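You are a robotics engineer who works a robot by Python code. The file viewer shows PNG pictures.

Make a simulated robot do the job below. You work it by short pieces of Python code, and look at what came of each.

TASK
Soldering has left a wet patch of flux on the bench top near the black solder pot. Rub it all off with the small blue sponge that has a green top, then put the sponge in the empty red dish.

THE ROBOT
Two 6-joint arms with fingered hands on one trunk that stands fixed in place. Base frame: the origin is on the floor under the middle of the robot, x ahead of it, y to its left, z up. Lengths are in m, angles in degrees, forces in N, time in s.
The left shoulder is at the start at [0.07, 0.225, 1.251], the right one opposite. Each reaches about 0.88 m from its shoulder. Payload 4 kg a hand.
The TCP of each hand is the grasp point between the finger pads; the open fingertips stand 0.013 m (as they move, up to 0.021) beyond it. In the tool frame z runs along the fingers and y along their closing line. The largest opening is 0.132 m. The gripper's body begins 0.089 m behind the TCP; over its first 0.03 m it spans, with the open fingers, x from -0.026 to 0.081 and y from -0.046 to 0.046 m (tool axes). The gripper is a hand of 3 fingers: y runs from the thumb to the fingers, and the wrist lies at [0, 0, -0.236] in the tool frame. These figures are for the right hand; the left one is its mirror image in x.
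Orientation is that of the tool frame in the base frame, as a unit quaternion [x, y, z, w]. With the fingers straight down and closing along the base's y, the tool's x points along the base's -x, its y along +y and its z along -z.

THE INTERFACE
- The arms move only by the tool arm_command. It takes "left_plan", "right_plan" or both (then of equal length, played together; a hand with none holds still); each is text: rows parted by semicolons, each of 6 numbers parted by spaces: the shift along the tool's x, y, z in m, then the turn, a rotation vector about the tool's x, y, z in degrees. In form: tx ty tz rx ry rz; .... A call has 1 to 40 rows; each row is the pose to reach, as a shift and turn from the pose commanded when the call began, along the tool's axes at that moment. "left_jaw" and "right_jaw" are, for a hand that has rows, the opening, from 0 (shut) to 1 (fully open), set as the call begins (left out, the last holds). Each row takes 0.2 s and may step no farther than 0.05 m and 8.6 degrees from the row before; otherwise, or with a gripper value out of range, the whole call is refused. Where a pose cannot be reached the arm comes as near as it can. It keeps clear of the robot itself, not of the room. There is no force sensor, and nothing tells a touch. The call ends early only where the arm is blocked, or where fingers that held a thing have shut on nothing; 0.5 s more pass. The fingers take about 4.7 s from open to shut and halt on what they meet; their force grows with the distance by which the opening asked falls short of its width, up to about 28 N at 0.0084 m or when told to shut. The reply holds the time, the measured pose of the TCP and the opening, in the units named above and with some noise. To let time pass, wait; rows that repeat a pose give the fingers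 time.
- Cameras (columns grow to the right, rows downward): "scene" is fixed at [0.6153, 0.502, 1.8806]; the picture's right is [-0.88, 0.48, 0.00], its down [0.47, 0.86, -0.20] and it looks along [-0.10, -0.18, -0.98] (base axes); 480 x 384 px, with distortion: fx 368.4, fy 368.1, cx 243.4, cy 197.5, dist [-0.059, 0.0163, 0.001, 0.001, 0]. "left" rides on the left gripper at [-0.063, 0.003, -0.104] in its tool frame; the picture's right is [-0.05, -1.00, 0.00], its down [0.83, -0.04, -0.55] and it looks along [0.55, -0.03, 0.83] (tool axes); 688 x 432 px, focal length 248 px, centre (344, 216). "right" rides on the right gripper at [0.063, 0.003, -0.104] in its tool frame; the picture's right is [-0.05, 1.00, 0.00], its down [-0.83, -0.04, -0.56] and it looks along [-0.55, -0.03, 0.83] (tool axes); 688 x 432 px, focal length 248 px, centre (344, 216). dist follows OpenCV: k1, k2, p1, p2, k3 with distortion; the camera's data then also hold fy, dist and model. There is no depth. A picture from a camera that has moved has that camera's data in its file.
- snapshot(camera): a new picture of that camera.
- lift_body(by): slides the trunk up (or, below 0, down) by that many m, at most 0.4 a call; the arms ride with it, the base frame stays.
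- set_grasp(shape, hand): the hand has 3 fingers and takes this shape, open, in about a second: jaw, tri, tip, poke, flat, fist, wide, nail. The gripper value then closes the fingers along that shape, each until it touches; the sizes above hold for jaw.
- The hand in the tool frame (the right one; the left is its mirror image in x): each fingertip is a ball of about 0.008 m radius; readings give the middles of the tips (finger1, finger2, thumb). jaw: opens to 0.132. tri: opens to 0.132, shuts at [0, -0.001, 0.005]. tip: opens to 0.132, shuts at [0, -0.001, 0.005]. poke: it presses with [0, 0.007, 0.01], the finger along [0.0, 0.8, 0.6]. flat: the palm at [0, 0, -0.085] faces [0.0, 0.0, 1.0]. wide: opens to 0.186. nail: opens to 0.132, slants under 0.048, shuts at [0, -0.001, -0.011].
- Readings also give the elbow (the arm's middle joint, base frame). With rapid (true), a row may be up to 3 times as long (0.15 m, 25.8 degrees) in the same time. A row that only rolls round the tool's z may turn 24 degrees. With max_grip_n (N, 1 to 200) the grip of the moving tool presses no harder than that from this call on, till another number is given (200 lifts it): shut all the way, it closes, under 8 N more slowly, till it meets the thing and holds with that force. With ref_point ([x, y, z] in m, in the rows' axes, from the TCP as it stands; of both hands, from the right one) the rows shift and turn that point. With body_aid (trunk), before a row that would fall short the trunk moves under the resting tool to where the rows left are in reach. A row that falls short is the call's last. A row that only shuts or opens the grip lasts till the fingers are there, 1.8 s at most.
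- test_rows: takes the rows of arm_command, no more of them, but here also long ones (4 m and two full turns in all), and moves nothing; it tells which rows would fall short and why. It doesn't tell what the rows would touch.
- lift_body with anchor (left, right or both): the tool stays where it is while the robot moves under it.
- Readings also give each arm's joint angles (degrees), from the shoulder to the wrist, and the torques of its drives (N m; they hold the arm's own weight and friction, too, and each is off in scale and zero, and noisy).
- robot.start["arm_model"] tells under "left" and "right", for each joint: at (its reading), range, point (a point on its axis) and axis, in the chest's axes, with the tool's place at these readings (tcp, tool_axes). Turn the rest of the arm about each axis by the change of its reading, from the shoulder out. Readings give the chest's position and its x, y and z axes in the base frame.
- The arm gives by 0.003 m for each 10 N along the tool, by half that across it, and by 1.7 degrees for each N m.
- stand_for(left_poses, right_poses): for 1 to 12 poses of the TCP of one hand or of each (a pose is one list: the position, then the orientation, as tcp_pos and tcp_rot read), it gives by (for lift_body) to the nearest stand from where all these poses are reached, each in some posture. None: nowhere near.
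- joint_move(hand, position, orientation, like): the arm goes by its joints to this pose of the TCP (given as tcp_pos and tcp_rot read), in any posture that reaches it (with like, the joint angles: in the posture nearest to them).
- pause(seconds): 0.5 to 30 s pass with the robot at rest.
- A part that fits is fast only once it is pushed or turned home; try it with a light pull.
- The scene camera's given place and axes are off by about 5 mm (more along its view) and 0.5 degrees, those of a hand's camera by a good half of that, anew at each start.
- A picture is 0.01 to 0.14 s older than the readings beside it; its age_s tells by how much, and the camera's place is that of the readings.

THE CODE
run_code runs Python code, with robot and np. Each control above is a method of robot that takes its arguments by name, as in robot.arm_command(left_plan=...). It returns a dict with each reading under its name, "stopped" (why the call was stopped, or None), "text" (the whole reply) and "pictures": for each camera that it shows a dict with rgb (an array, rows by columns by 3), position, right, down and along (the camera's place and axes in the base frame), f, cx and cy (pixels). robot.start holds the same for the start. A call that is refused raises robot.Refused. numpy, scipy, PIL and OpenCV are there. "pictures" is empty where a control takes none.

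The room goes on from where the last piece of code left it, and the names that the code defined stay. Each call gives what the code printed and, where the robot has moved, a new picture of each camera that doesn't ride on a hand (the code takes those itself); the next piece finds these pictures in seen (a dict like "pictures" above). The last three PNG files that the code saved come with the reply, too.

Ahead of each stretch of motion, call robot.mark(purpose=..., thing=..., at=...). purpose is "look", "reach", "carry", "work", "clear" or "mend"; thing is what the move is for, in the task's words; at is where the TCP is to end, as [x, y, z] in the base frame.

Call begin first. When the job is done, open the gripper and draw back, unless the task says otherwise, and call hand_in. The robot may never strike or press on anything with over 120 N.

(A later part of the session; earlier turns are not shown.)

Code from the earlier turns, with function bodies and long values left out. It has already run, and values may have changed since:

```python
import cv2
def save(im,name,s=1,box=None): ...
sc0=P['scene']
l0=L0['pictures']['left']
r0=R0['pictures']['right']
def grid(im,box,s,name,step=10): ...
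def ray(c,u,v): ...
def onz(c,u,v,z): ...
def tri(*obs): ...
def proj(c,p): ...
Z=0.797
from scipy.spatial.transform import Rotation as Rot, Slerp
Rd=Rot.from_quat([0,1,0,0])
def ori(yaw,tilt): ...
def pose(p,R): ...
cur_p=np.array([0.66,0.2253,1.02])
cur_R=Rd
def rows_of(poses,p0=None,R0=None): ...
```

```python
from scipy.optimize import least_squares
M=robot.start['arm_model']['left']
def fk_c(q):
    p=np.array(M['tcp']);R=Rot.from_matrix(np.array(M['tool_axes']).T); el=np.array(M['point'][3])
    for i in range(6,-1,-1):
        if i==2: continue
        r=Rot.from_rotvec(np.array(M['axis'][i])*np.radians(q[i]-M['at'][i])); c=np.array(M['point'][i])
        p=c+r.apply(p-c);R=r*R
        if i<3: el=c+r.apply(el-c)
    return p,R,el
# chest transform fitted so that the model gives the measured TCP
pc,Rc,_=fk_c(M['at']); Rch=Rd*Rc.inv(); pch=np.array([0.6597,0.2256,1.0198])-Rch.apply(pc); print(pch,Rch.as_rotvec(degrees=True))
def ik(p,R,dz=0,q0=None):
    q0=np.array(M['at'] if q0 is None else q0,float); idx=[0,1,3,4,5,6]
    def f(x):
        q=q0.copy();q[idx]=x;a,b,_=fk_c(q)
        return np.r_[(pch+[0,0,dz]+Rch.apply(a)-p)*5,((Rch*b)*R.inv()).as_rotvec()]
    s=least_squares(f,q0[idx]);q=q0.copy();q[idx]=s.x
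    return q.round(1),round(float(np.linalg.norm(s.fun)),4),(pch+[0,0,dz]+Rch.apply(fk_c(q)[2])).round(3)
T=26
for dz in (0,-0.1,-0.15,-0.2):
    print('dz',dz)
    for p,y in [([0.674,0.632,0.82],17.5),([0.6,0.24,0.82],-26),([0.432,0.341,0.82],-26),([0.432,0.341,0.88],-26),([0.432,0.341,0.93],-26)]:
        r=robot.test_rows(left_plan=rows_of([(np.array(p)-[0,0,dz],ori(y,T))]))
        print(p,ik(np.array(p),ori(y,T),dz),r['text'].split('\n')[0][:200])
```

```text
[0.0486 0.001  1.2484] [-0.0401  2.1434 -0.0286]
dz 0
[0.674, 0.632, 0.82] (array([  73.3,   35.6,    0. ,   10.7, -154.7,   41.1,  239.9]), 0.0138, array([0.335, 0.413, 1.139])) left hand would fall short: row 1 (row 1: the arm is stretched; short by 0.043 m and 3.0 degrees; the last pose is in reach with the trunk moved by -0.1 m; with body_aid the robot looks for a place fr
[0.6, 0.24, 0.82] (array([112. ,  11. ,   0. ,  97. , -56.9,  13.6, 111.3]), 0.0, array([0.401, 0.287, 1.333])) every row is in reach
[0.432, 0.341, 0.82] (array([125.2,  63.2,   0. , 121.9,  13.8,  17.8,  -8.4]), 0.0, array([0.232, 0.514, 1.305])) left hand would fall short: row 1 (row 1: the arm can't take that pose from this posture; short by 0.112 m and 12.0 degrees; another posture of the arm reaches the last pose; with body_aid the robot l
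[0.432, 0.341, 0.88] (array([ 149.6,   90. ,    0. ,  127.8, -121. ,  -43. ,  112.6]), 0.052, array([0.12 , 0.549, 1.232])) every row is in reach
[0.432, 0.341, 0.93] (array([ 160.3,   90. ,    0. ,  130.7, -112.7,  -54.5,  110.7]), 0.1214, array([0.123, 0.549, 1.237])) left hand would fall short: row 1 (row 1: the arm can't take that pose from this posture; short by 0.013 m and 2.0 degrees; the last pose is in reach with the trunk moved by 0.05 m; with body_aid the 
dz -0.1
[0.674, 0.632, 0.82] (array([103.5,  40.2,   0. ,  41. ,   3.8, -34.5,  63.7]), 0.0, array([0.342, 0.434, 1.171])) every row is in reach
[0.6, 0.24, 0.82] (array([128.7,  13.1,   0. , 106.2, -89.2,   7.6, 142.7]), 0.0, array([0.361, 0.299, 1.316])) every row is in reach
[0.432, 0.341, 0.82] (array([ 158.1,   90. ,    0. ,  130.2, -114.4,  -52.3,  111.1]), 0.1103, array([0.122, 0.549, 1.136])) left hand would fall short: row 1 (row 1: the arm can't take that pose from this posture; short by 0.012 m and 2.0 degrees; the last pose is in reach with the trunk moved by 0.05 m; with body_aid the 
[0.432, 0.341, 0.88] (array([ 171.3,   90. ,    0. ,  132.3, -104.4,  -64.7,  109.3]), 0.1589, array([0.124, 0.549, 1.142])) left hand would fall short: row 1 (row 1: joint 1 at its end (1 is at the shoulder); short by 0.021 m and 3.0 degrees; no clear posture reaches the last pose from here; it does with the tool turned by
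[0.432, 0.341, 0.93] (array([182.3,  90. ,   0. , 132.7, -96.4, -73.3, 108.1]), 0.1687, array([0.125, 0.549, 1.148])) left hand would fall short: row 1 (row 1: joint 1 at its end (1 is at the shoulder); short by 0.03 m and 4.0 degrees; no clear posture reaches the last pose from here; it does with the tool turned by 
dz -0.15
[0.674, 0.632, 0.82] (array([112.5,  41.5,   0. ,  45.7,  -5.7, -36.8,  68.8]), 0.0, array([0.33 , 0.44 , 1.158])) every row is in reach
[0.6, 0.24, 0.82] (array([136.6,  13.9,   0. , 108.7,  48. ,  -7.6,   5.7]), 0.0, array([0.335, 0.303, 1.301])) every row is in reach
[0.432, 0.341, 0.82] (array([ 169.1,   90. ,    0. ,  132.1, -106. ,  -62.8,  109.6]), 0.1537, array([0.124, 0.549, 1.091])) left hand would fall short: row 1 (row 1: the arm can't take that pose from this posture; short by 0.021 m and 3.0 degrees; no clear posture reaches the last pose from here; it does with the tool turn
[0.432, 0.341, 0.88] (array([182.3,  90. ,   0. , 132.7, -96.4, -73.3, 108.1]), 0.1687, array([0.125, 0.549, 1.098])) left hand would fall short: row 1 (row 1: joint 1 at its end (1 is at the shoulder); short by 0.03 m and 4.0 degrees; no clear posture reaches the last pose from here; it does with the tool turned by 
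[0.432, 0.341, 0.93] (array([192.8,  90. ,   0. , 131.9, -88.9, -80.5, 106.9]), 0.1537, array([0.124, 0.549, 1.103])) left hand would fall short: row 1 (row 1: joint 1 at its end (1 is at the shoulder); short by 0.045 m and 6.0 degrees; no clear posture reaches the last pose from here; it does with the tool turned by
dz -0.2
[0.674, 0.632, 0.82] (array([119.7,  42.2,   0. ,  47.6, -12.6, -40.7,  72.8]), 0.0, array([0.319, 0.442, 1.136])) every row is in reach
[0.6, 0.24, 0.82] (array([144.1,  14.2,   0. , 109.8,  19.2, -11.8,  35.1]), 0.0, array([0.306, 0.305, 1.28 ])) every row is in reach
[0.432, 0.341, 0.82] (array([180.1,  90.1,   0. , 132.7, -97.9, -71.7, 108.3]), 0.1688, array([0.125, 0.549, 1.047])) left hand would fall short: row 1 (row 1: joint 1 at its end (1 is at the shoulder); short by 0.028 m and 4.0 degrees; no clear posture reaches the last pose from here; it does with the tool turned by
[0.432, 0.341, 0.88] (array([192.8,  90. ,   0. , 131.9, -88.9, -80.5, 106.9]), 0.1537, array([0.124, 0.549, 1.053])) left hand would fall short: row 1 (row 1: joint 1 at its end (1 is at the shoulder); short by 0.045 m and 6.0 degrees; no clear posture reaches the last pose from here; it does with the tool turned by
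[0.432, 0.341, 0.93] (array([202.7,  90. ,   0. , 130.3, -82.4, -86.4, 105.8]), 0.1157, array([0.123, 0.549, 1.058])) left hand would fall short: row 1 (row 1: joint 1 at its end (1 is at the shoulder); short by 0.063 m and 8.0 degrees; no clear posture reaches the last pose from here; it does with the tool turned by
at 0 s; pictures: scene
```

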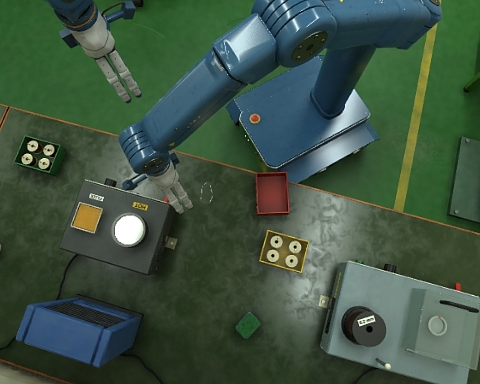

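```python
T=26
for dz in (-0.07,-0.08,-0.1,-0.12):
    print(dz,[ik(np.array([0.674,0.632,0.818]),ori(17.5,t),dz)[0][3] for t in (24,25,26,27,28)])
for dz in (0,-0.1):
    print('dz',dz)
    for y in (17.5,30,45,64):
        print('wipe',y,*[ik(np.array(p),ori(y,T),dz,[125,0,0,100,-60,-20,120])[0] for p in ([0.58,0.205,0.82],[0.62,0.28,0.82])])
    for y in (-26,-15,-5,5,15,30,64):
        print('dish',y,*[ik(np.array([0.432,0.341,z]),ori(y,T),dz,[125,30,0,120,-120,-25,120])[:2] for z in (0.82,0.88)])
print(ik(np.array([0.432,0.341,.82]),ori(153.7,T),-0.1,[125,30,0,120,-20,-45,-20]))
```

```text
-0.07 [np.float64(30.6), np.float64(33.6), np.float64(36.1), np.float64(38.4), np.float64(40.4)]
-0.08 [np.float64(32.7), np.float64(35.5), np.float64(37.8), np.float64(40.0), np.float64(42.0)]
-0.1 [np.float64(36.2), np.float64(38.6), np.float64(40.8), np.float64(42.8), np.float64(44.7)]
-0.12 [np.float64(38.7), np.float64(41.0), np.float64(43.1), np.float64(45.0), np.float64(46.8)]
dz 0
wipe 17.5 [ 113.3  -10.6    0.   102.9 -150.   -16.1  267.6] [ 111.1    4.1    0.    94.5 -143.4  -12.2  245.7]
wipe 30 [ 113.   -14.2    0.   100.2 -121.9  -14.8  254.8] [ 110.5    0.4    0.    92.4 -114.7  -14.   232.3]
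wipe 45 [112.  -17.    0.   95.5 -84.1 -16.8 233.5] [109.3  -3.    0.   88.2 -83.8 -18.2 218.6]
wipe 64 [109.8 -18.1   0.   87.7 -52.5 -25.5 220.3] [106.8  -5.5   0.   80.3 -57.2 -27.4 211.5]
dish -26 (array([ 125.2,   63.1,    0. ,  121.9, -166.3,  -17.8,  171.7]), 0.0) (array([ 149.6,   90. ,    0. ,  127.8, -121. ,  -43. ,  112.6]), 0.052)
dish -15 (array([ 123. ,   58.4,    0. ,  124.6, -174.7,  -25.7,  193.9]), 0.0) (array([ 148.4,   90. ,    0. ,  131.2, -131.5,  -46. ,  131.9]), 0.0293)
dish -5 (array([ 120.6,   52. ,    0. ,  126.5, -177. ,  -32.6,  211.1]), 0.0) (array([ 144. ,   82.2,    0. ,  133.6, -140.6,  -44.5,  155. ]), 0.0)
dish 5 (array([ 118.5,   44.4,    0. ,  127.8, -175.6,  -38.3,  226.6]), 0.0) (array([ 136.3,   62.8,    0. ,  135. , -151.9,  -41.5,  190.6]), 0.0)
dish 15 (array([ 116.9,   36.5,    0. ,  128.4, -171.5,  -42.1,  240.6]), 0.0) (array([ 132.3,   49.3,    0. ,  135.6, -155.4,  -42.8,  215.5]), 0.0)
dish 30 (array([ 115.4,   24.9,    0. ,  128. , -162.2,  -43.5,  258.8]), 0.0) (array([ 129. ,   32.4,    0. ,  135.2, -151.9,  -43. ,  242.9]), 0.0)
dish 64 (array([ 115. ,    7.1,    0. ,  121.8, -130.5,  -33.1,  279.5]), 0.0) (array([ 126.8,    8.6,    0. ,  128.6, -122.7,  -32. ,  269.8]), 0.0)
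dz -0.1
wipe 17.5 [ 130.6  -13.     0.   112.1 -146.    -7.5  264.6] [ 127.3    4.8    0.   103.7 -109.2   -9.   210.5]
wipe 30 [130.1 -17.2   0.  109.4 -92.   -7.5 226.1] [126.5   0.5   0.  101.6 -86.3 -12.8 203.1]
wipe 45 [129.  -20.3   0.  104.7 -49.9 -14.  200.5] [125.   -3.5   0.   97.5 -64.2 -19.1 198.4]
wipe 64 [126.3 -21.2   0.   97.  -32.2 -26.3 201. ] [122.2  -6.3   0.   89.9 -46.2 -29.8 200.1]
dish -26 (array([ 158.1,   90. ,    0. ,  130.2, -114.4,  -52.3,  111.1]), 0.1103) (array([ 171.3,   90. ,    0. ,  132.3, -104.4,  -64.7,  109.3]), 0.1589)
dish -15 (array([ 156.8,   90. ,    0. ,  133.9, -124. ,  -55. ,  129.5]), 0.0867) (array([ 170.4,   90.1,    0. ,  136.4, -112.6,  -66.8,  126.5]), 0.1356)
dish -5 (array([ 155.7,   90. ,    0. ,  136.6, -130.6,  -57.9,  144. ]), 0.0518) (array([ 169.4,   90.1,    0. ,  139.3, -118.6,  -69.1,  140.5]), 0.1008)
dish 5 (array([ 154.9,   90. ,    0. ,  138.6, -135. ,  -60.9,  156.6]), 0.0077) (array([ 168.5,   90.1,    0. ,  141.5, -122.9,  -71.6,  153. ]), 0.0565)
dish 15 (array([ 144.4,   60.9,    0. ,  139.4, -141.4,  -48.1,  194.9]), 0.0) (array([ 168. ,   90.1,    0. ,  143. , -125.7,  -74.1,  164.1]), 0.0055)
dish 30 (array([ 138.8,   38.1,    0. ,  138.9, -141.9,  -43.7,  229.7]), 0.0) (array([ 154.4,   45.8,    0. ,  142.7, -124.5,  -47.5,  209.6]), 0.0)
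dish 64 (array([ 135. ,    9.6,    0. ,  132. , -114.7,  -31.2,  260.5]), 0.0) (array([147.5,  10.9,   0. , 135.4, -98.6, -31. , 242.5]), 0.0)
(array([ 127.2,   14. ,    0. ,  101.6,  -30.8,  -50.2, -100.6]), 0.0, array([0.365, 0.304, 1.308]))
at 0 s; pictures: none, as the robot has not moved
```

```python
def show(r,keys=('clock','stopped','left_tcp_pos','left_tcp_rot','left_width','left_fingertips','left_joint angles','left_joint torques','chest position')):
    for k in keys: print(k,r.get(k))
def go(poses,jaw=None,**kw):
    global cur_p,cur_R
    a=dict(left_plan=rows_of(poses),**kw)
    if jaw is not None: a['left_jaw']=jaw
    r=robot.arm_command(**a)
    cur_p,cur_R=np.array(poses[-1][0],float),poses[-1][1]
    print('err',np.array(r['left_tcp_pos'])-cur_p,(Rot.from_quat(r['left_tcp_rot'])*cur_R.inv()).as_rotvec(degrees=True))
    return r
def ease(n):
    t=np.arange(1,n+1)/n; return (1-np.cos(np.pi*t))/2
def line(p1,R1,n,p0=None,R0=None):
    p0=cur_p if p0 is None else np.array(p0); R0=cur_R if R0 is None else R0
    S=Slerp([0,1],Rot.concatenate([R0,R1]))
    return [(p0+(np.array(p1)-p0)*s,S(min(s,1))) for s in ease(n)]
tgt=np.array([0.664,0.629,1.0])
path=line(tgt,ori(17.5,26),15)
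t=robot.test_rows(left_plan=rows_of(path)); print(t['text'])
if t['text'].startswith('every row'):
    robot.mark(purpose='reach',thing='small blue sponge',at=[0.674,0.632,0.82])
    r=go(path,jaw=0.62); print(r['text'])
    l1=robot.snapshot(camera='left')['pictures']['left']; save(l1['rgb'],'l.png',2)
```

```text
every row is in reach
left fingertips at the last pose, as now bent (base frame): [[0.652, 0.703, 1.002], [0.631, 0.697, 0.991], [0.686, 0.558, 0.998]]
err [-0.0015 -0.0002  0.0011] [-0.2997  0.1298 -0.4491]
clock: 4.1
left_tcp_pos: [0.6625, 0.6288, 1.0011]
left_tcp_rot: [-0.145, 0.964, 0.031, 0.221]
left_width: 0.0803
left_shape: jaw
left_fingertips: [[-0.0124, 0.0484, 0.0056], [0.0114, 0.0492, 0.0042], [-0.0007, -0.0494, 0.0046]]
left_joint angles: [120.5, 43.7, 0.0, 51.8, -13.7, -37.3, 72.5]
left_joint torques: [18.54, -5.32, -0.94, -6.12, 0.02, 0.32, 0.22]
left_elbow: [0.2893, 0.4478, 1.3424]
right_tcp_pos: [0.6312, 0.0182, 1.2138]
right_tcp_rot: [0.01, 0.999, -0.013, -0.035]
right_width: 0.1318
right_shape: jaw
right_fingertips: [[0.0121, 0.074, 0.0045], [-0.013, 0.0741, 0.0056], [-0.0005, -0.0741, 0.0047]]
right_joint angles: [110.9, -22.9, 0.0, -0.3, 8.4, -112.8, -64.5]
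right_joint torques: [17.78, 2.12, -1.37, -50.39, -0.09, -0.07, 0.0]
right_elbow: [0.3559, -0.1008, 1.3283]
left joints allow a turn about the tool's z of: [240.0, -100.0]
trunk travel left (down, up): [-0.784, 0.056]
chest position: [0.0234, -0.0001, 1.2507]
chest axes: [[0.9998, 0.0002, -0.0193], [-0.0002, 1.0, 0.0], [0.0193, 0.0, 0.9998]]
at 4 s; pictures: scene, l.png
```

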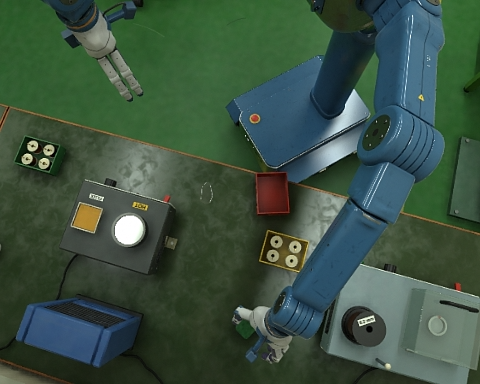

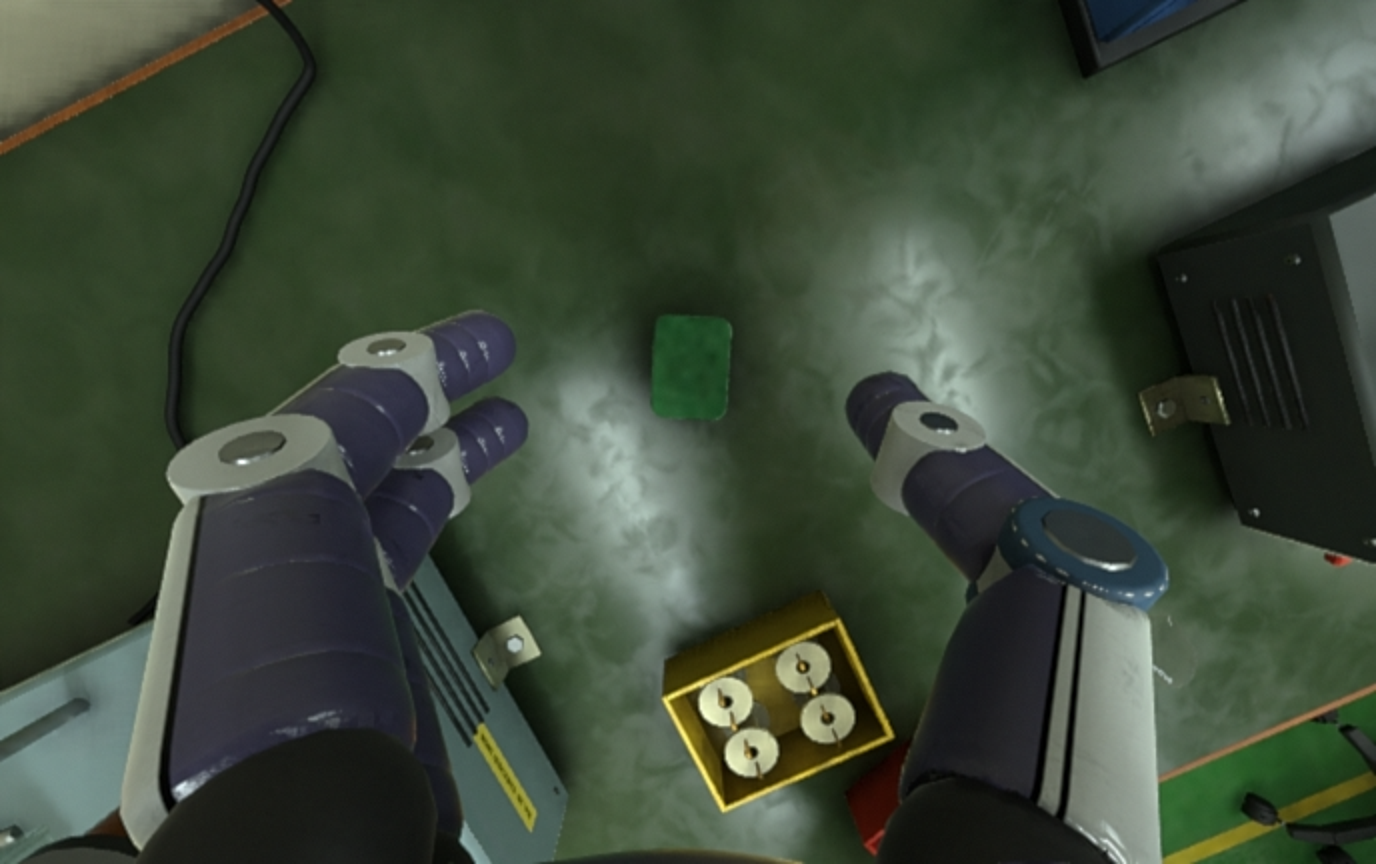

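```python
print({a:b for a,b in l1.items() if a!='rgb'})
grid(l1['rgb'],(310,145,385,225),12,'a.png',10)
print('bolt1',tri((l1,582.5,204),(l0,248,5)),tri((l1,582.5,204),(l0,248,5),(sc0,171.5,242.5)))
print('bolt2',tri((l1,257,322),(l0,58,229.5)))
print('brk',tri((l1,576,217.5),(l0,255,29)))
for z in (0.82,0.825,0.83):
    cs=[onz(l1,u,v,z) for u,v in [(327,156.3),(366.5,158),(363.5,210),(324.5,208)]]
    print(np.mean(cs,0),np.array([np.linalg.norm(cs[i]-cs[i-1]) for i in range(4)]),np.array([np.degrees(np.arctan2(*(cs[i]-cs[i-1])[1::-1])) for i in range(4)]))
r1=robot.snapshot(camera='right')['pictures']['right']; save(r1['rgb'],'r.png',2)
grid(r1['rgb'],(620,60,688,150),11,'b.png',10)
scP=np.mean([robot.snapshot(camera='scene')['pictures']['scene']['rgb'].astype(float) for i in range(6)],0)
```

```text
{'position': array([0.6705, 0.6344, 1.1222]), 'right': array([ 0.3385, -0.9406,  0.0267]), 'down': array([-0.9331, -0.3318,  0.1391]), 'along': array([-0.122 , -0.0719, -0.99  ]), 'f': 247.7, 'cx': 344.0, 'cy': 216.0, 'age_s': 0.044}
bolt1 (array([0.7523, 0.3238, 0.8085]), [0.0013, 0.0013]) (array([0.7539, 0.3246, 0.8086]), [0.0031, 0.0007, 0.0035])
bolt2 (array([0.4579, 0.6733, 0.8082]), [0.0011, 0.0011])
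brk (array([0.734 , 0.3206, 0.8053]), [0.0012, 0.0012])
[0.6713 0.6243 0.82  ] [0.0619 0.0472 0.0626 0.048 ] [  16.4148  -72.4706 -162.8728  106.6702]
[0.6713 0.6245 0.825 ] [0.0609 0.0464 0.0616 0.0472] [  16.4148  -72.4706 -162.8728  106.6702]
[0.6712 0.6247 0.83  ] [0.0599 0.0456 0.0606 0.0464] [  16.4148  -72.4706 -162.8728  106.6702]
at 4 s; pictures: a.png, r.png, b.png
```

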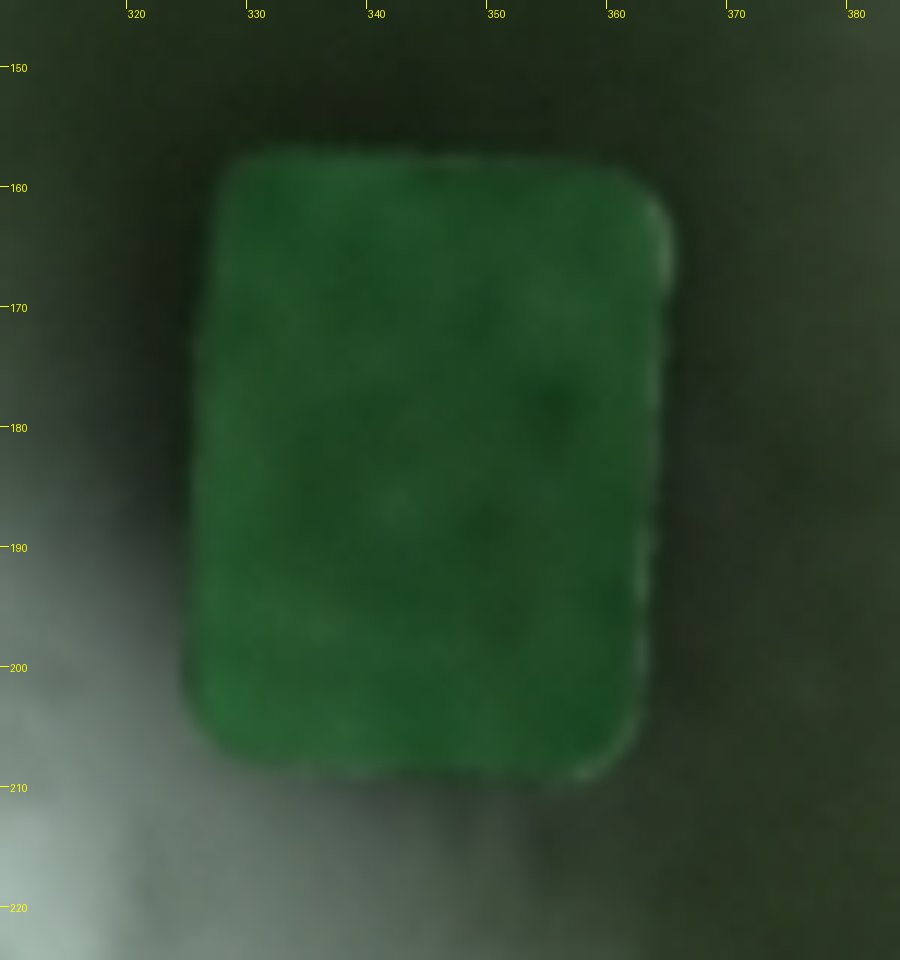

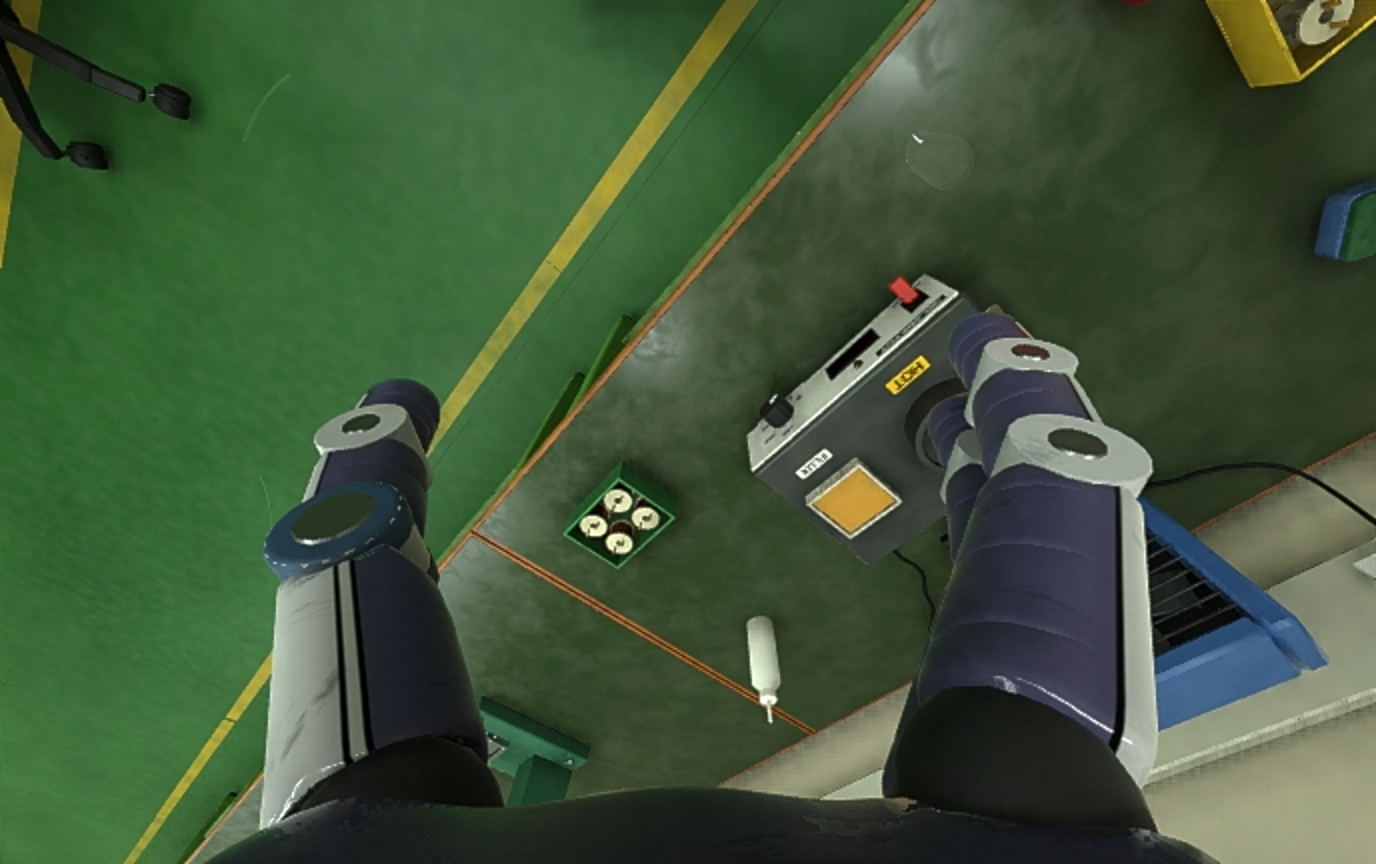

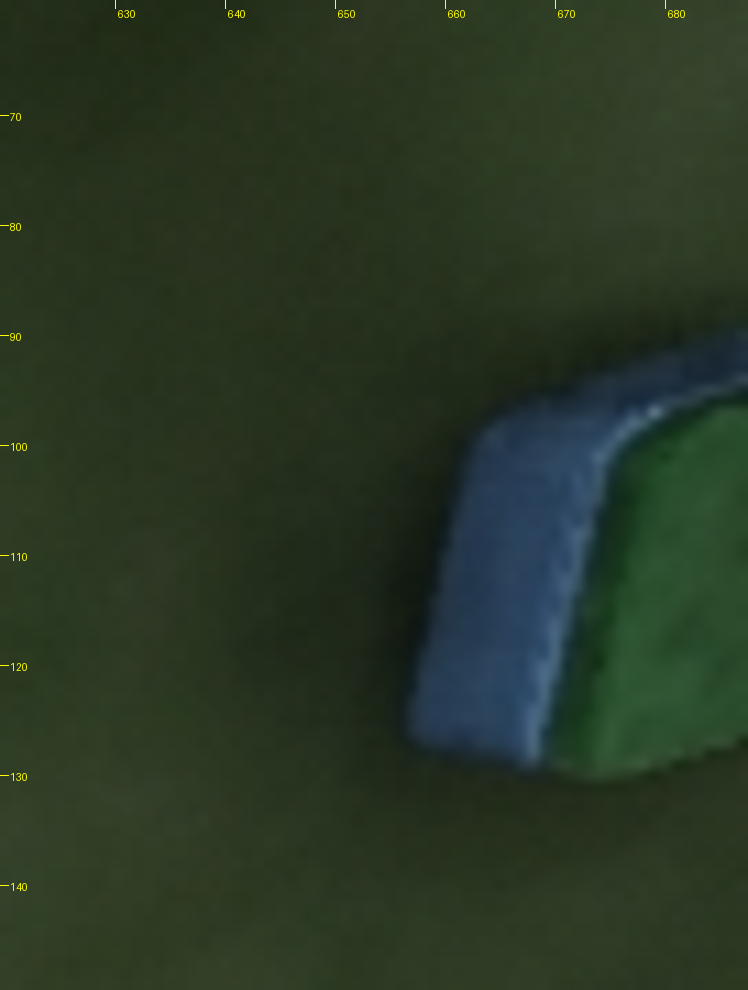

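```python
b=onz(r1,659.5,112,0.801); print(b)
for h in (0.02,0.025,0.03,0.035): print(h,proj(r1,b+[0,0,h]))
b=onz(l0,30.5,101,0.801); print(b)
for h in (0.02,0.025,0.03,0.035): print(h,proj(l0,b+[0,0,h]))
robot.mark(purpose='reach',thing='small blue sponge',at=[0.671,0.626,0.82])
r=robot.lift_body(by=-0.1); print(r['text'])
cur_p=cur_p+[0,0,-0.1]
l2=robot.snapshot(camera='left')['pictures']['left']; save(l2['rgb'],'l.png',2)
r2=robot.snapshot(camera='right')['pictures']['right']; save(r2['rgb'],'r.png',2)
grid(l2['rgb'],(300,130,395,235),10,'a.png',10)
```

```text
[0.6793 0.6012 0.801 ]
0.02 [671.2982 113.4322]
0.025 [674.3971 113.8076]
0.03 [677.5566 114.1903]
0.035 [680.7788 114.5806]
[0.6511 0.6019 0.801 ]
0.02 [ 11.956  103.9705]
0.025 [  6.9664 104.7808]
0.03 [  1.825  105.6159]
0.035 [ -3.4754 106.4767]
clock: 5.9
left_tcp_pos: [0.66, 0.6285, 0.9028]
left_tcp_rot: [-0.146, 0.963, 0.032, 0.222]
left_width: 0.0803
left_shape: jaw
left_fingertips: [[-0.0124, 0.0484, 0.0056], [0.0114, 0.0492, 0.0042], [-0.0007, -0.0494, 0.0046]]
left_joint angles: [120.2, 43.5, 0.0, 51.4, -13.4, -37.5, 72.5]
left_joint torques: [17.33, -5.55, -0.9, -6.36, 0.19, 0.42, 0.16]
left_elbow: [0.2853, 0.4461, 1.2421]
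right_tcp_pos: [0.6308, 0.0208, 1.1181]
right_tcp_rot: [0.011, 1.0, -0.009, -0.026]
right_width: 0.1317
right_shape: jaw
right_fingertips: [[0.0121, 0.074, 0.0045], [-0.0109, 0.0741, 0.0043], [-0.0005, -0.0741, 0.0047]]
right_joint angles: [111.2, -22.9, 0.0, -0.1, 8.4, -112.0, -64.5]
right_joint torques: [19.02, 2.32, -1.36, -30.55, -0.21, -0.1, 0.03]
right_elbow: [0.3576, -0.0983, 1.2299]
trunk travel left (down, up): [-0.684, 0.156]
chest position: [0.0204, -0.0002, 1.1519]
chest axes: [[0.9998, 0.0002, -0.0174], [-0.0002, 1.0, 0.0001], [0.0174, -0.0001, 0.9998]]
at 6 s; pictures: scene, l.png, r.png, a.png
```

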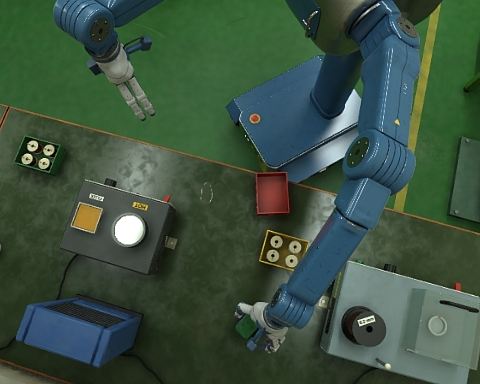

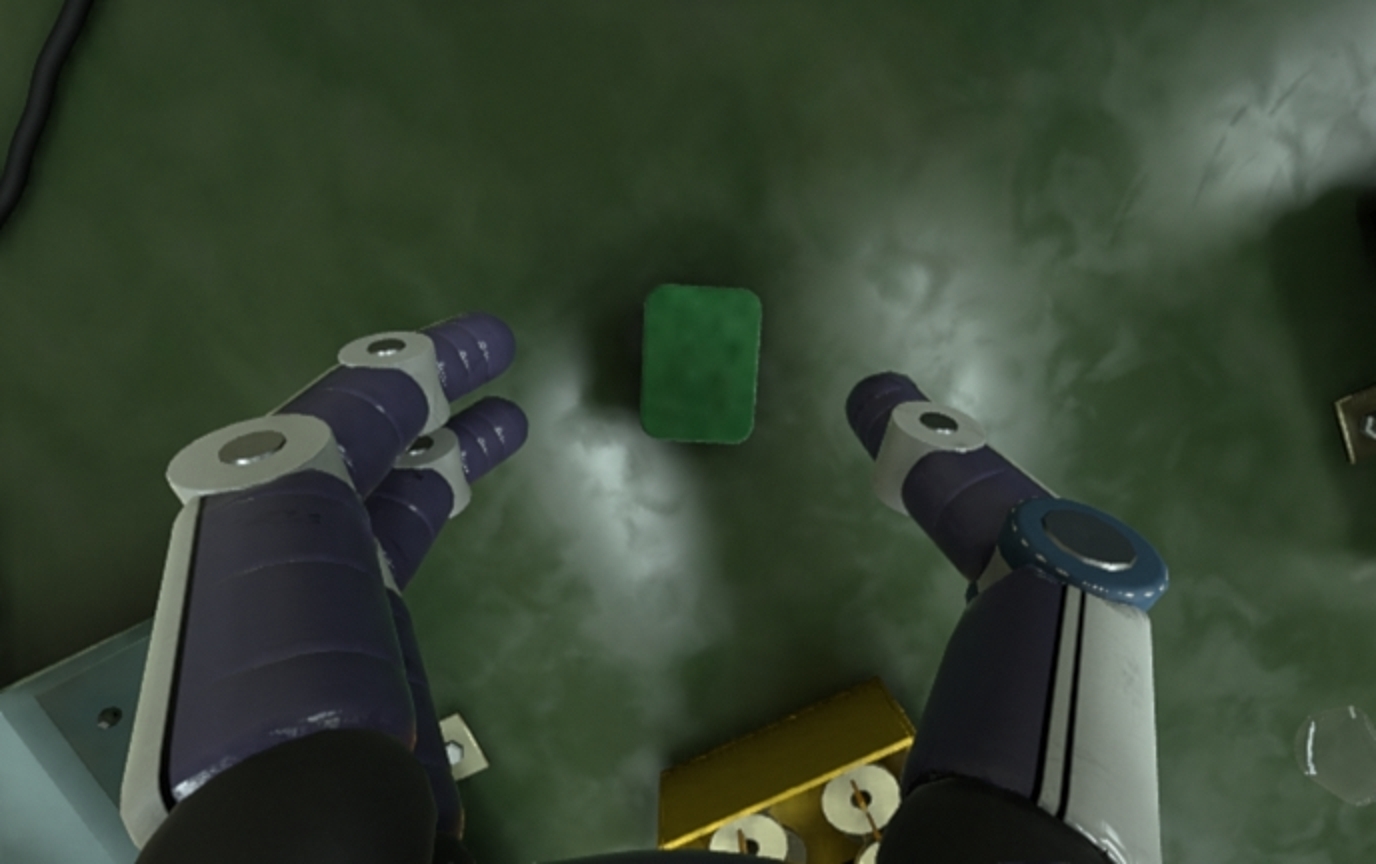

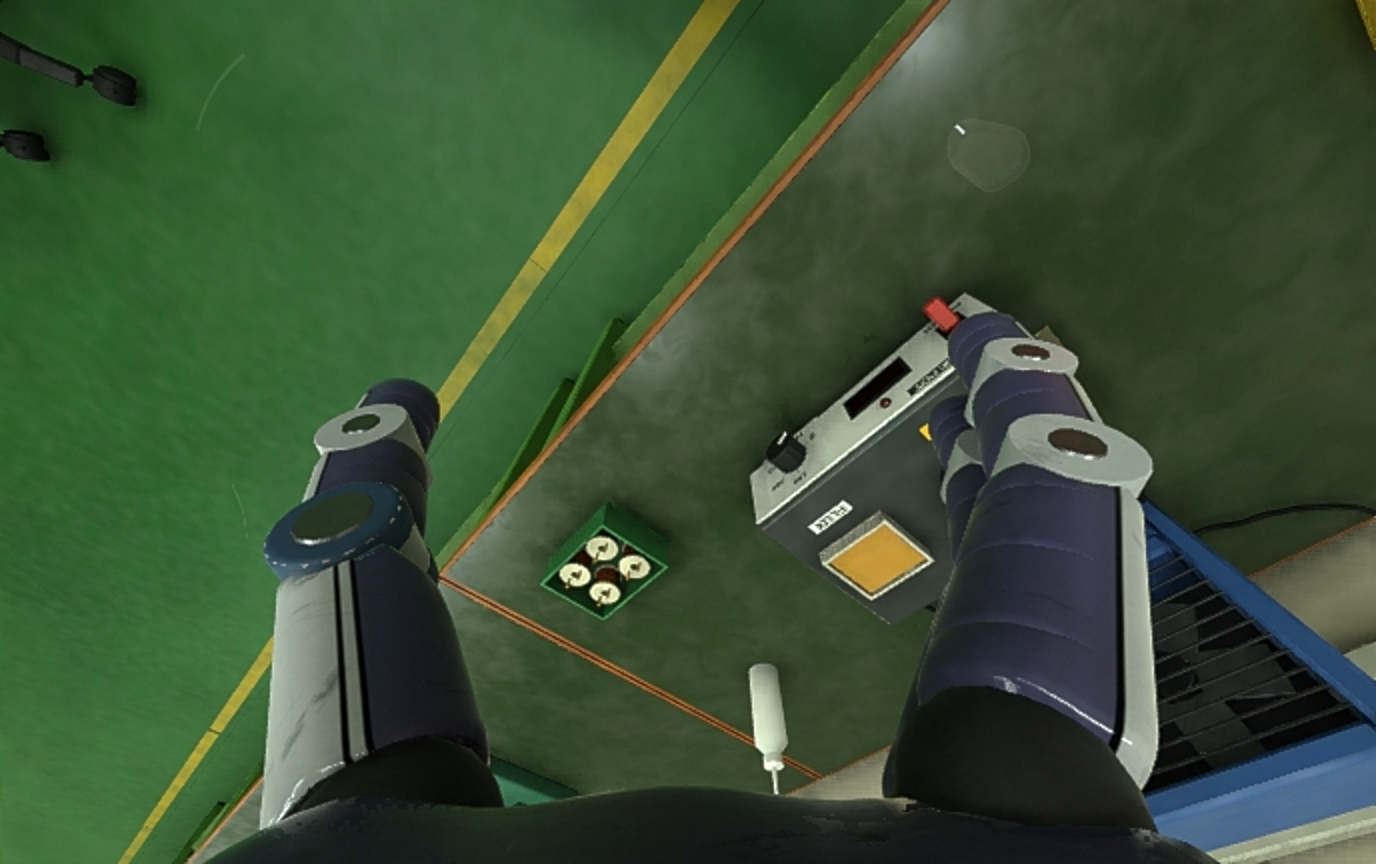

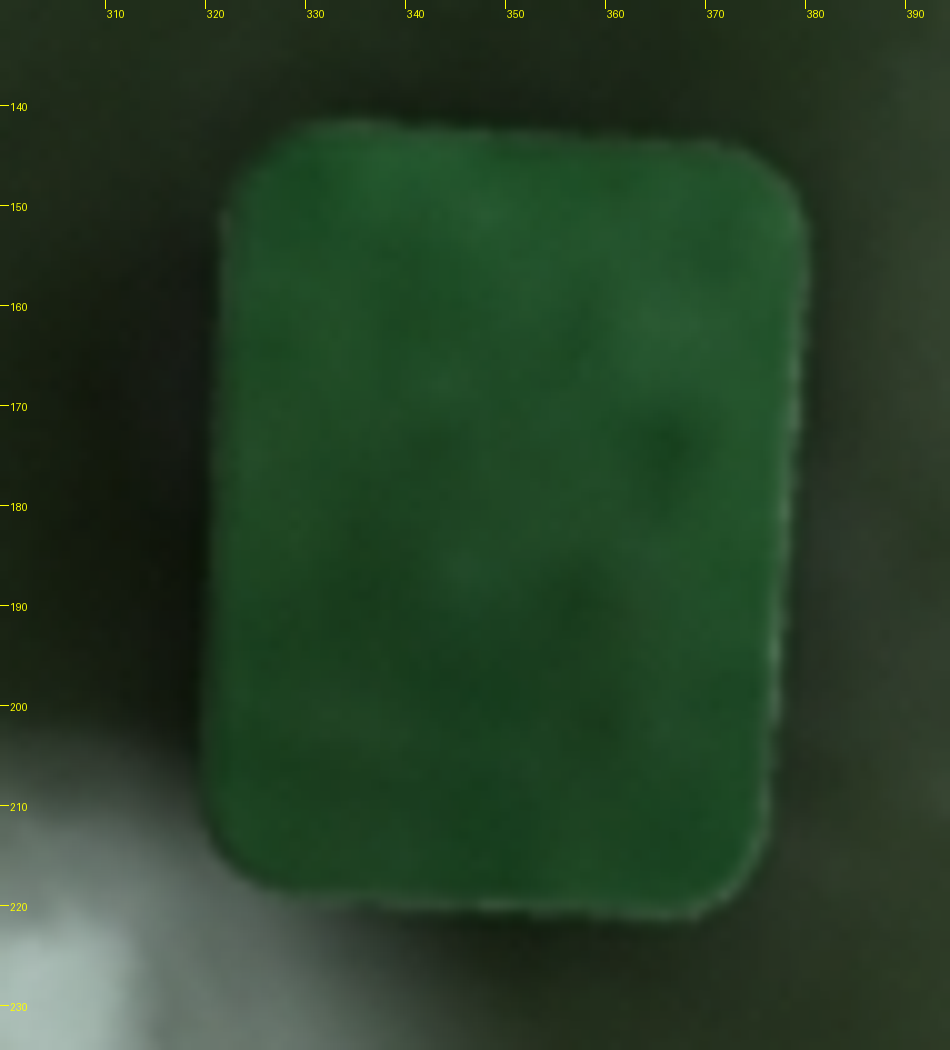

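```python
for z in (0.825,0.83,0.835):
  for c,pts in ((l1,[(327.3,156.3),(366.3,158.3),(362.8,210),(324.5,208)]),(l2,[(321.7,140.8),(381.3,144),(375.8,222),(319,218.8)])):
    cs=[onz(c,u,v,z) for u,v in pts]
    print(np.mean(cs,0),np.array([np.linalg.norm(cs[i]-cs[i-1]) for i in range(4)]),np.array([np.degrees(np.arctan2(*(cs[i]-cs[i-1])[1::-1])) for i in range(4)]))
Rm=Rot.from_quat(r['left_tcp_rot']); pm=np.array(r['left_tcp_pos'])
im=cv2.resize(l2['rgb'],None,fx=3,fy=3,interpolation=cv2.INTER_CUBIC)
for f in [[-0.012,0.0487,0.005],[0.012,0.0487,0.005],[0,-0.0494,0.0043]]:
    w=pm+Rm.apply(f); u=proj(l2,w); rad=0.008*247.7/((w-l2['position'])@l2['along']); print(u,rad)
    cv2.circle(im,tuple(int(x*3+1) for x in u),int(rad*3),(255,255,0),1)
save(im,'a.png',1,(450,380,1600,900))
# bolts / bracket corners from left views only
print(tri((l1,269.7,326.7),(l2,243.5,383.5),(l0,74,231)))
print(tri((l1,576,217.5),(l2,676.5,231.5),(l0,255,29)))
print('yellow bottom',tri((l1,411,295.5),(l2,438,338.5)),tri((l1,331.5,330),(l2,329.5,386),(r0,617.5,36.5)))
```

```text
[0.6711 0.6246 0.825 ] [0.0609 0.0458 0.0613 0.0463] [  16.0858  -72.932  -163.4648  106.6163]
[0.6732 0.6252 0.825 ] [0.0614 0.0467 0.0621 0.0464] [  17.1231  -72.8479 -163.1115  106.3516]
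[0.6711 0.6248 0.83  ] [0.0599 0.0451 0.0603 0.0455] [  16.0858  -72.932  -163.4648  106.6163]
[0.6731 0.6254 0.83  ] [0.0599 0.0455 0.0605 0.0453] [  17.1231  -72.8479 -163.1115  106.3516]
[0.6711 0.625  0.835 ] [0.0589 0.0443 0.0592 0.0448] [  16.0858  -72.932  -163.4648  106.6163]
[0.673  0.6257 0.835 ] [0.0584 0.0444 0.059  0.0441] [  17.1231  -72.8479 -163.1115  106.3516]
[241.3385 174.2462] 16.79181024322318
[249.3481 216.0364] 15.08698939678309
[438.2326 205.5546] 15.573094368199664
(array([0.453 , 0.6553, 0.8031]), [0.0008, 0.0006, 0.0003])
(array([0.7342, 0.3206, 0.8057]), [0.0015, 0.0005, 0.001])
yellow bottom (array([0.5527, 0.4801, 0.7875]), [0.0001, 0.0001]) (array([0.5058, 0.5571, 0.7901]), [0.0373, 0.0348, 0.0719])
at 6 s; pictures: a.png
```

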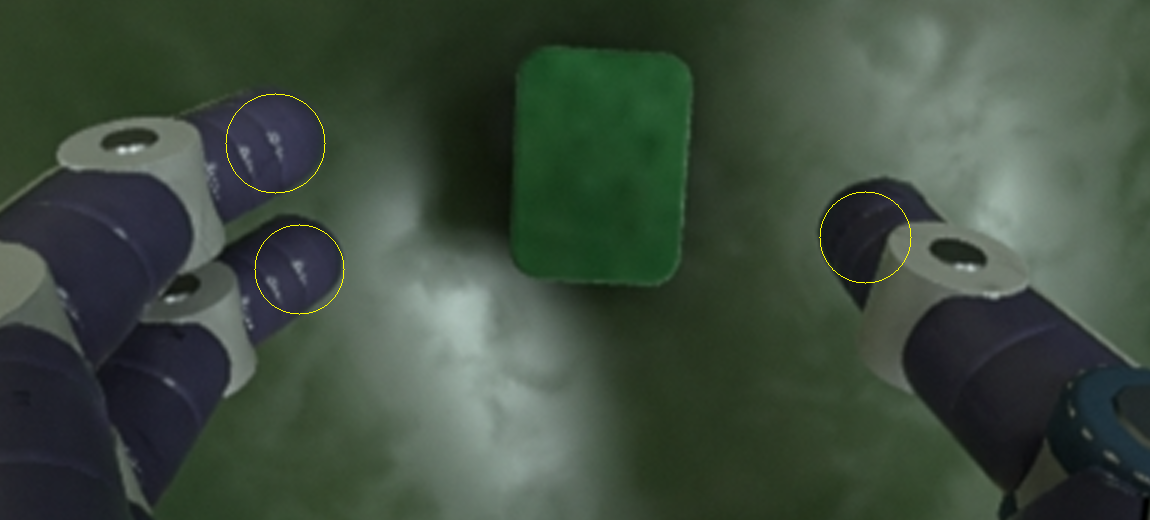

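```python
T=24
cur_p=np.array([0.661,0.6286,0.9020])
g=np.array([0.672,0.6255,0.824])
path=line(g,ori(17,T),7)
t=robot.test_rows(left_plan=rows_of(path)); print(t['text'])
if t['text'].startswith('every row'):
    robot.mark(purpose='reach',thing='small blue sponge',at=g.tolist())
    r=go(path,jaw=0.48); print(r['text'])
    l3=robot.snapshot(camera='left')['pictures']['left']; save(l3['rgb'],'l.png',2)
```

```text
every row is in reach
left fingertips at the last pose, as now bent (base frame): [[0.671, 0.677, 0.824], [0.65, 0.67, 0.814], [0.689, 0.579, 0.82]]
err [0.0016 0.0005 0.0002] [-0.4624  0.3566 -0.1493]
clock: 8.4
left_tcp_pos: [0.6736, 0.626, 0.8242]
left_tcp_rot: [-0.144, 0.968, 0.027, 0.202]
left_width: 0.0625
left_shape: jaw
left_fingertips: [[-0.0114, 0.0389, 0.0043], [0.012, 0.0393, 0.0047], [0.0001, -0.0407, 0.0045]]
left_joint angles: [101.0, 38.9, 0.0, 35.9, 4.5, -40.3, 64.3]
left_joint torques: [20.03, -2.16, -1.03, -6.47, 0.05, 0.27, 0.23]
left_elbow: [0.3213, 0.4287, 1.1691]
right_tcp_pos: [0.6295, 0.0155, 1.1082]
right_tcp_rot: [0.012, 0.999, -0.017, -0.043]
right_width: 0.1317
right_shape: jaw
right_fingertips: [[0.0121, 0.074, 0.0045], [-0.0119, 0.0738, 0.0046], [-0.0005, -0.0741, 0.0047]]
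right_joint angles: [110.1, -22.9, 0.0, -0.4, 8.0, -113.0, -64.3]
right_joint torques: [18.36, 1.89, -1.34, -62.19, -0.08, -0.11, -0.01]
right_elbow: [0.3604, -0.0981, 1.2245]
left joints allow a turn about the tool's z of: [230.0, -100.0]
trunk travel left (down, up): [-0.684, 0.156]
chest position: [0.0225, -0.0003, 1.1516]
chest axes: [[0.9998, 0.0001, -0.0192], [-0.0001, 1.0, -0.0001], [0.0192, 0.0001, 0.9998]]
at 8 s; pictures: scene, l.png
```

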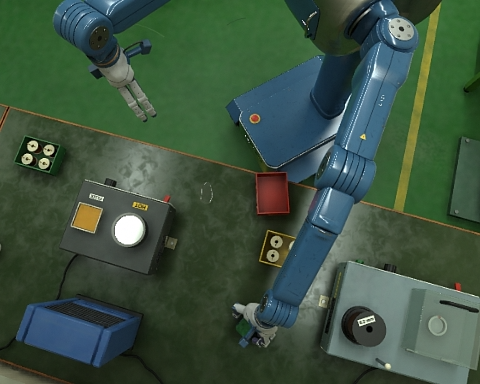

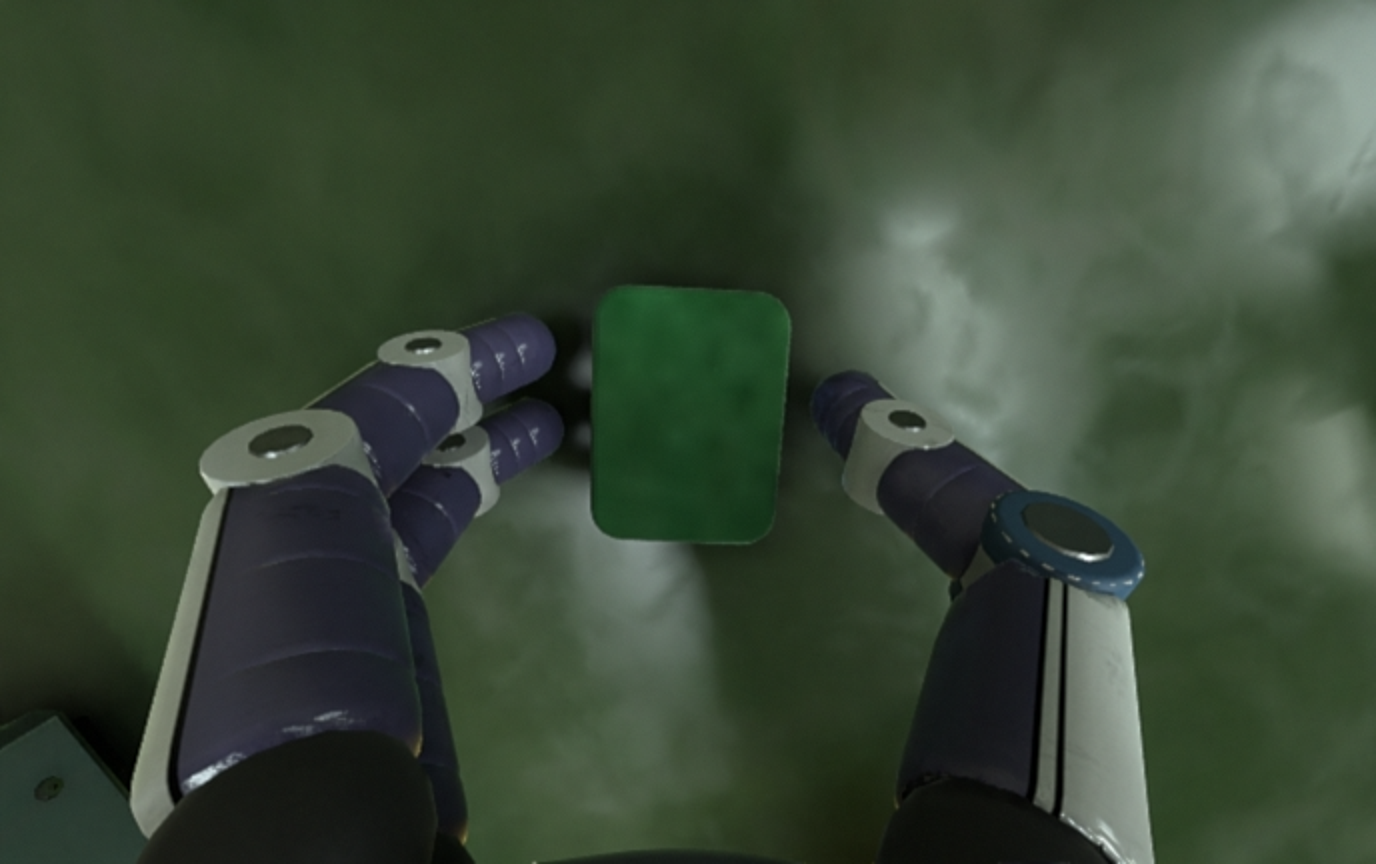

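```python
robot.mark(purpose='reach',thing='small blue sponge',at=g.tolist())
r=go([(cur_p,cur_R)],jaw=0.0,max_grip_n=18); print(r['text']); rg=r
l4=robot.snapshot(camera='left')['pictures']['left']; save(l4['rgb'],'l.png',2)
RR=Rot.from_quat([0.003,1,-0.009,-0.023])
for d in (0,0.003,0.005,0.01,-0.01,-0.04):
    v=RR.inv().apply(np.array([0.86,0.39,0.32])*d)
    print(d,robot.test_rows(right_plan=' '.join(f'{x:.4f}' for x in v)+' 0 0 0')['text'])
```

```text
err [ 0.0014  0.0005 -0.0001] [-0.4987  0.6016 -0.1588]
clock: 12.0
left_tcp_pos: [0.6734, 0.626, 0.8239]
left_tcp_rot: [-0.144, 0.969, 0.027, 0.2]
left_width: 0.0178
left_shape: jaw
left_fingertips: [[-0.0127, 0.0074, 0.0016], [0.0128, 0.0054, 0.0042], [-0.0001, -0.0209, 0.0021]]
left_joint angles: [101.0, 38.9, 0.0, 35.9, 4.5, -40.3, 64.3]
left_joint torques: [19.53, -2.73, -1.04, -6.72, 0.14, 0.24, 0.2]
left_elbow: [0.3213, 0.4287, 1.1691]
right_tcp_pos: [0.6295, 0.0154, 1.1082]
right_tcp_rot: [0.012, 0.999, -0.017, -0.043]
right_width: 0.1317
right_shape: jaw
right_fingertips: [[0.0121, 0.074, 0.0045], [-0.0119, 0.0738, 0.0046], [-0.0005, -0.0741, 0.0047]]
right_joint angles: [110.1, -22.9, 0.0, -0.4, 8.0, -113.0, -64.3]
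right_joint torques: [18.1, 1.9, -1.46, -62.28, -0.13, -0.11, -0.01]
right_elbow: [0.3604, -0.0981, 1.2245]
left joints allow a turn about the tool's z of: [230.0, -100.0]
trunk travel left (down, up): [-0.684, 0.156]
chest position: [0.0224, -0.0002, 1.1516]
chest axes: [[0.9998, 0.0001, -0.0192], [-0.0001, 1.0, -0.0001], [0.0192, 0.0001, 0.9998]]
0 every row is in reach
right fingertips at the last pose, as now bent (base frame): [[0.617, 0.092, 1.113], [0.641, 0.092, 1.113], [0.626, -0.057, 1.114]]
0.003 every row is in reach
right fingertips at the last pose, as now bent (base frame): [[0.62, 0.093, 1.115], [0.644, 0.093, 1.115], [0.629, -0.056, 1.115]]
0.005 right hand would fall short: row 1 (row 1: joint 2 at its end (1 is at the shoulder); short by 0.004 m and 0.0 degrees; no clear posture reaches the last pose from here; with body_aid the robot looks for a place from which the rows are in reach)
right fingertips at the last pose, as now bent (base frame): [[0.621, 0.094, 1.115], [0.645, 0.093, 1.115], [0.631, -0.055, 1.116]]
0.01 right hand would fall short: row 1 (row 1: joint 2 at its end (1 is at the shoulder); short by 0.01 m and 0.0 degrees; no clear posture reaches the last pose from here; with body_aid the robot looks for a place from which the rows are in reach)
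right fingertips at the last pose, as now bent (base frame): [[0.626, 0.096, 1.117], [0.65, 0.095, 1.117], [0.635, -0.053, 1.118]]
-0.01 right hand would fall short: row 1 (row 1: joint 2, 3 at its end (1 is at the shoulder); short by 0.008 m and 0.0 degrees; no clear posture reaches the last pose from here; it does with the tool turned by [30.0, -1.0, 0.0] degrees about the base axes; with body_aid the robot looks for a place from which the rows are in reach)
right fingertips at the last pose, as now bent (base frame): [[0.609, 0.088, 1.11], [0.633, 0.088, 1.11], [0.618, -0.061, 1.11]]
-0.04 right hand would fall short: row 1 (row 1: joint 2, 3 at its end (1 is at the shoulder); short by 0.038 m and 0.0 degrees; no clear posture reaches the last pose from here; it does with the tool turned by [30.0, -1.0, 0.0] degrees about the base axes; with body_aid the robot looks for a place from which the rows are in reach)
right fingertips at the last pose, as now bent (base frame): [[0.583, 0.077, 1.099], [0.607, 0.077, 1.099], [0.592, -0.072, 1.1]]
at 12 s; pictures: scene, l.png
```

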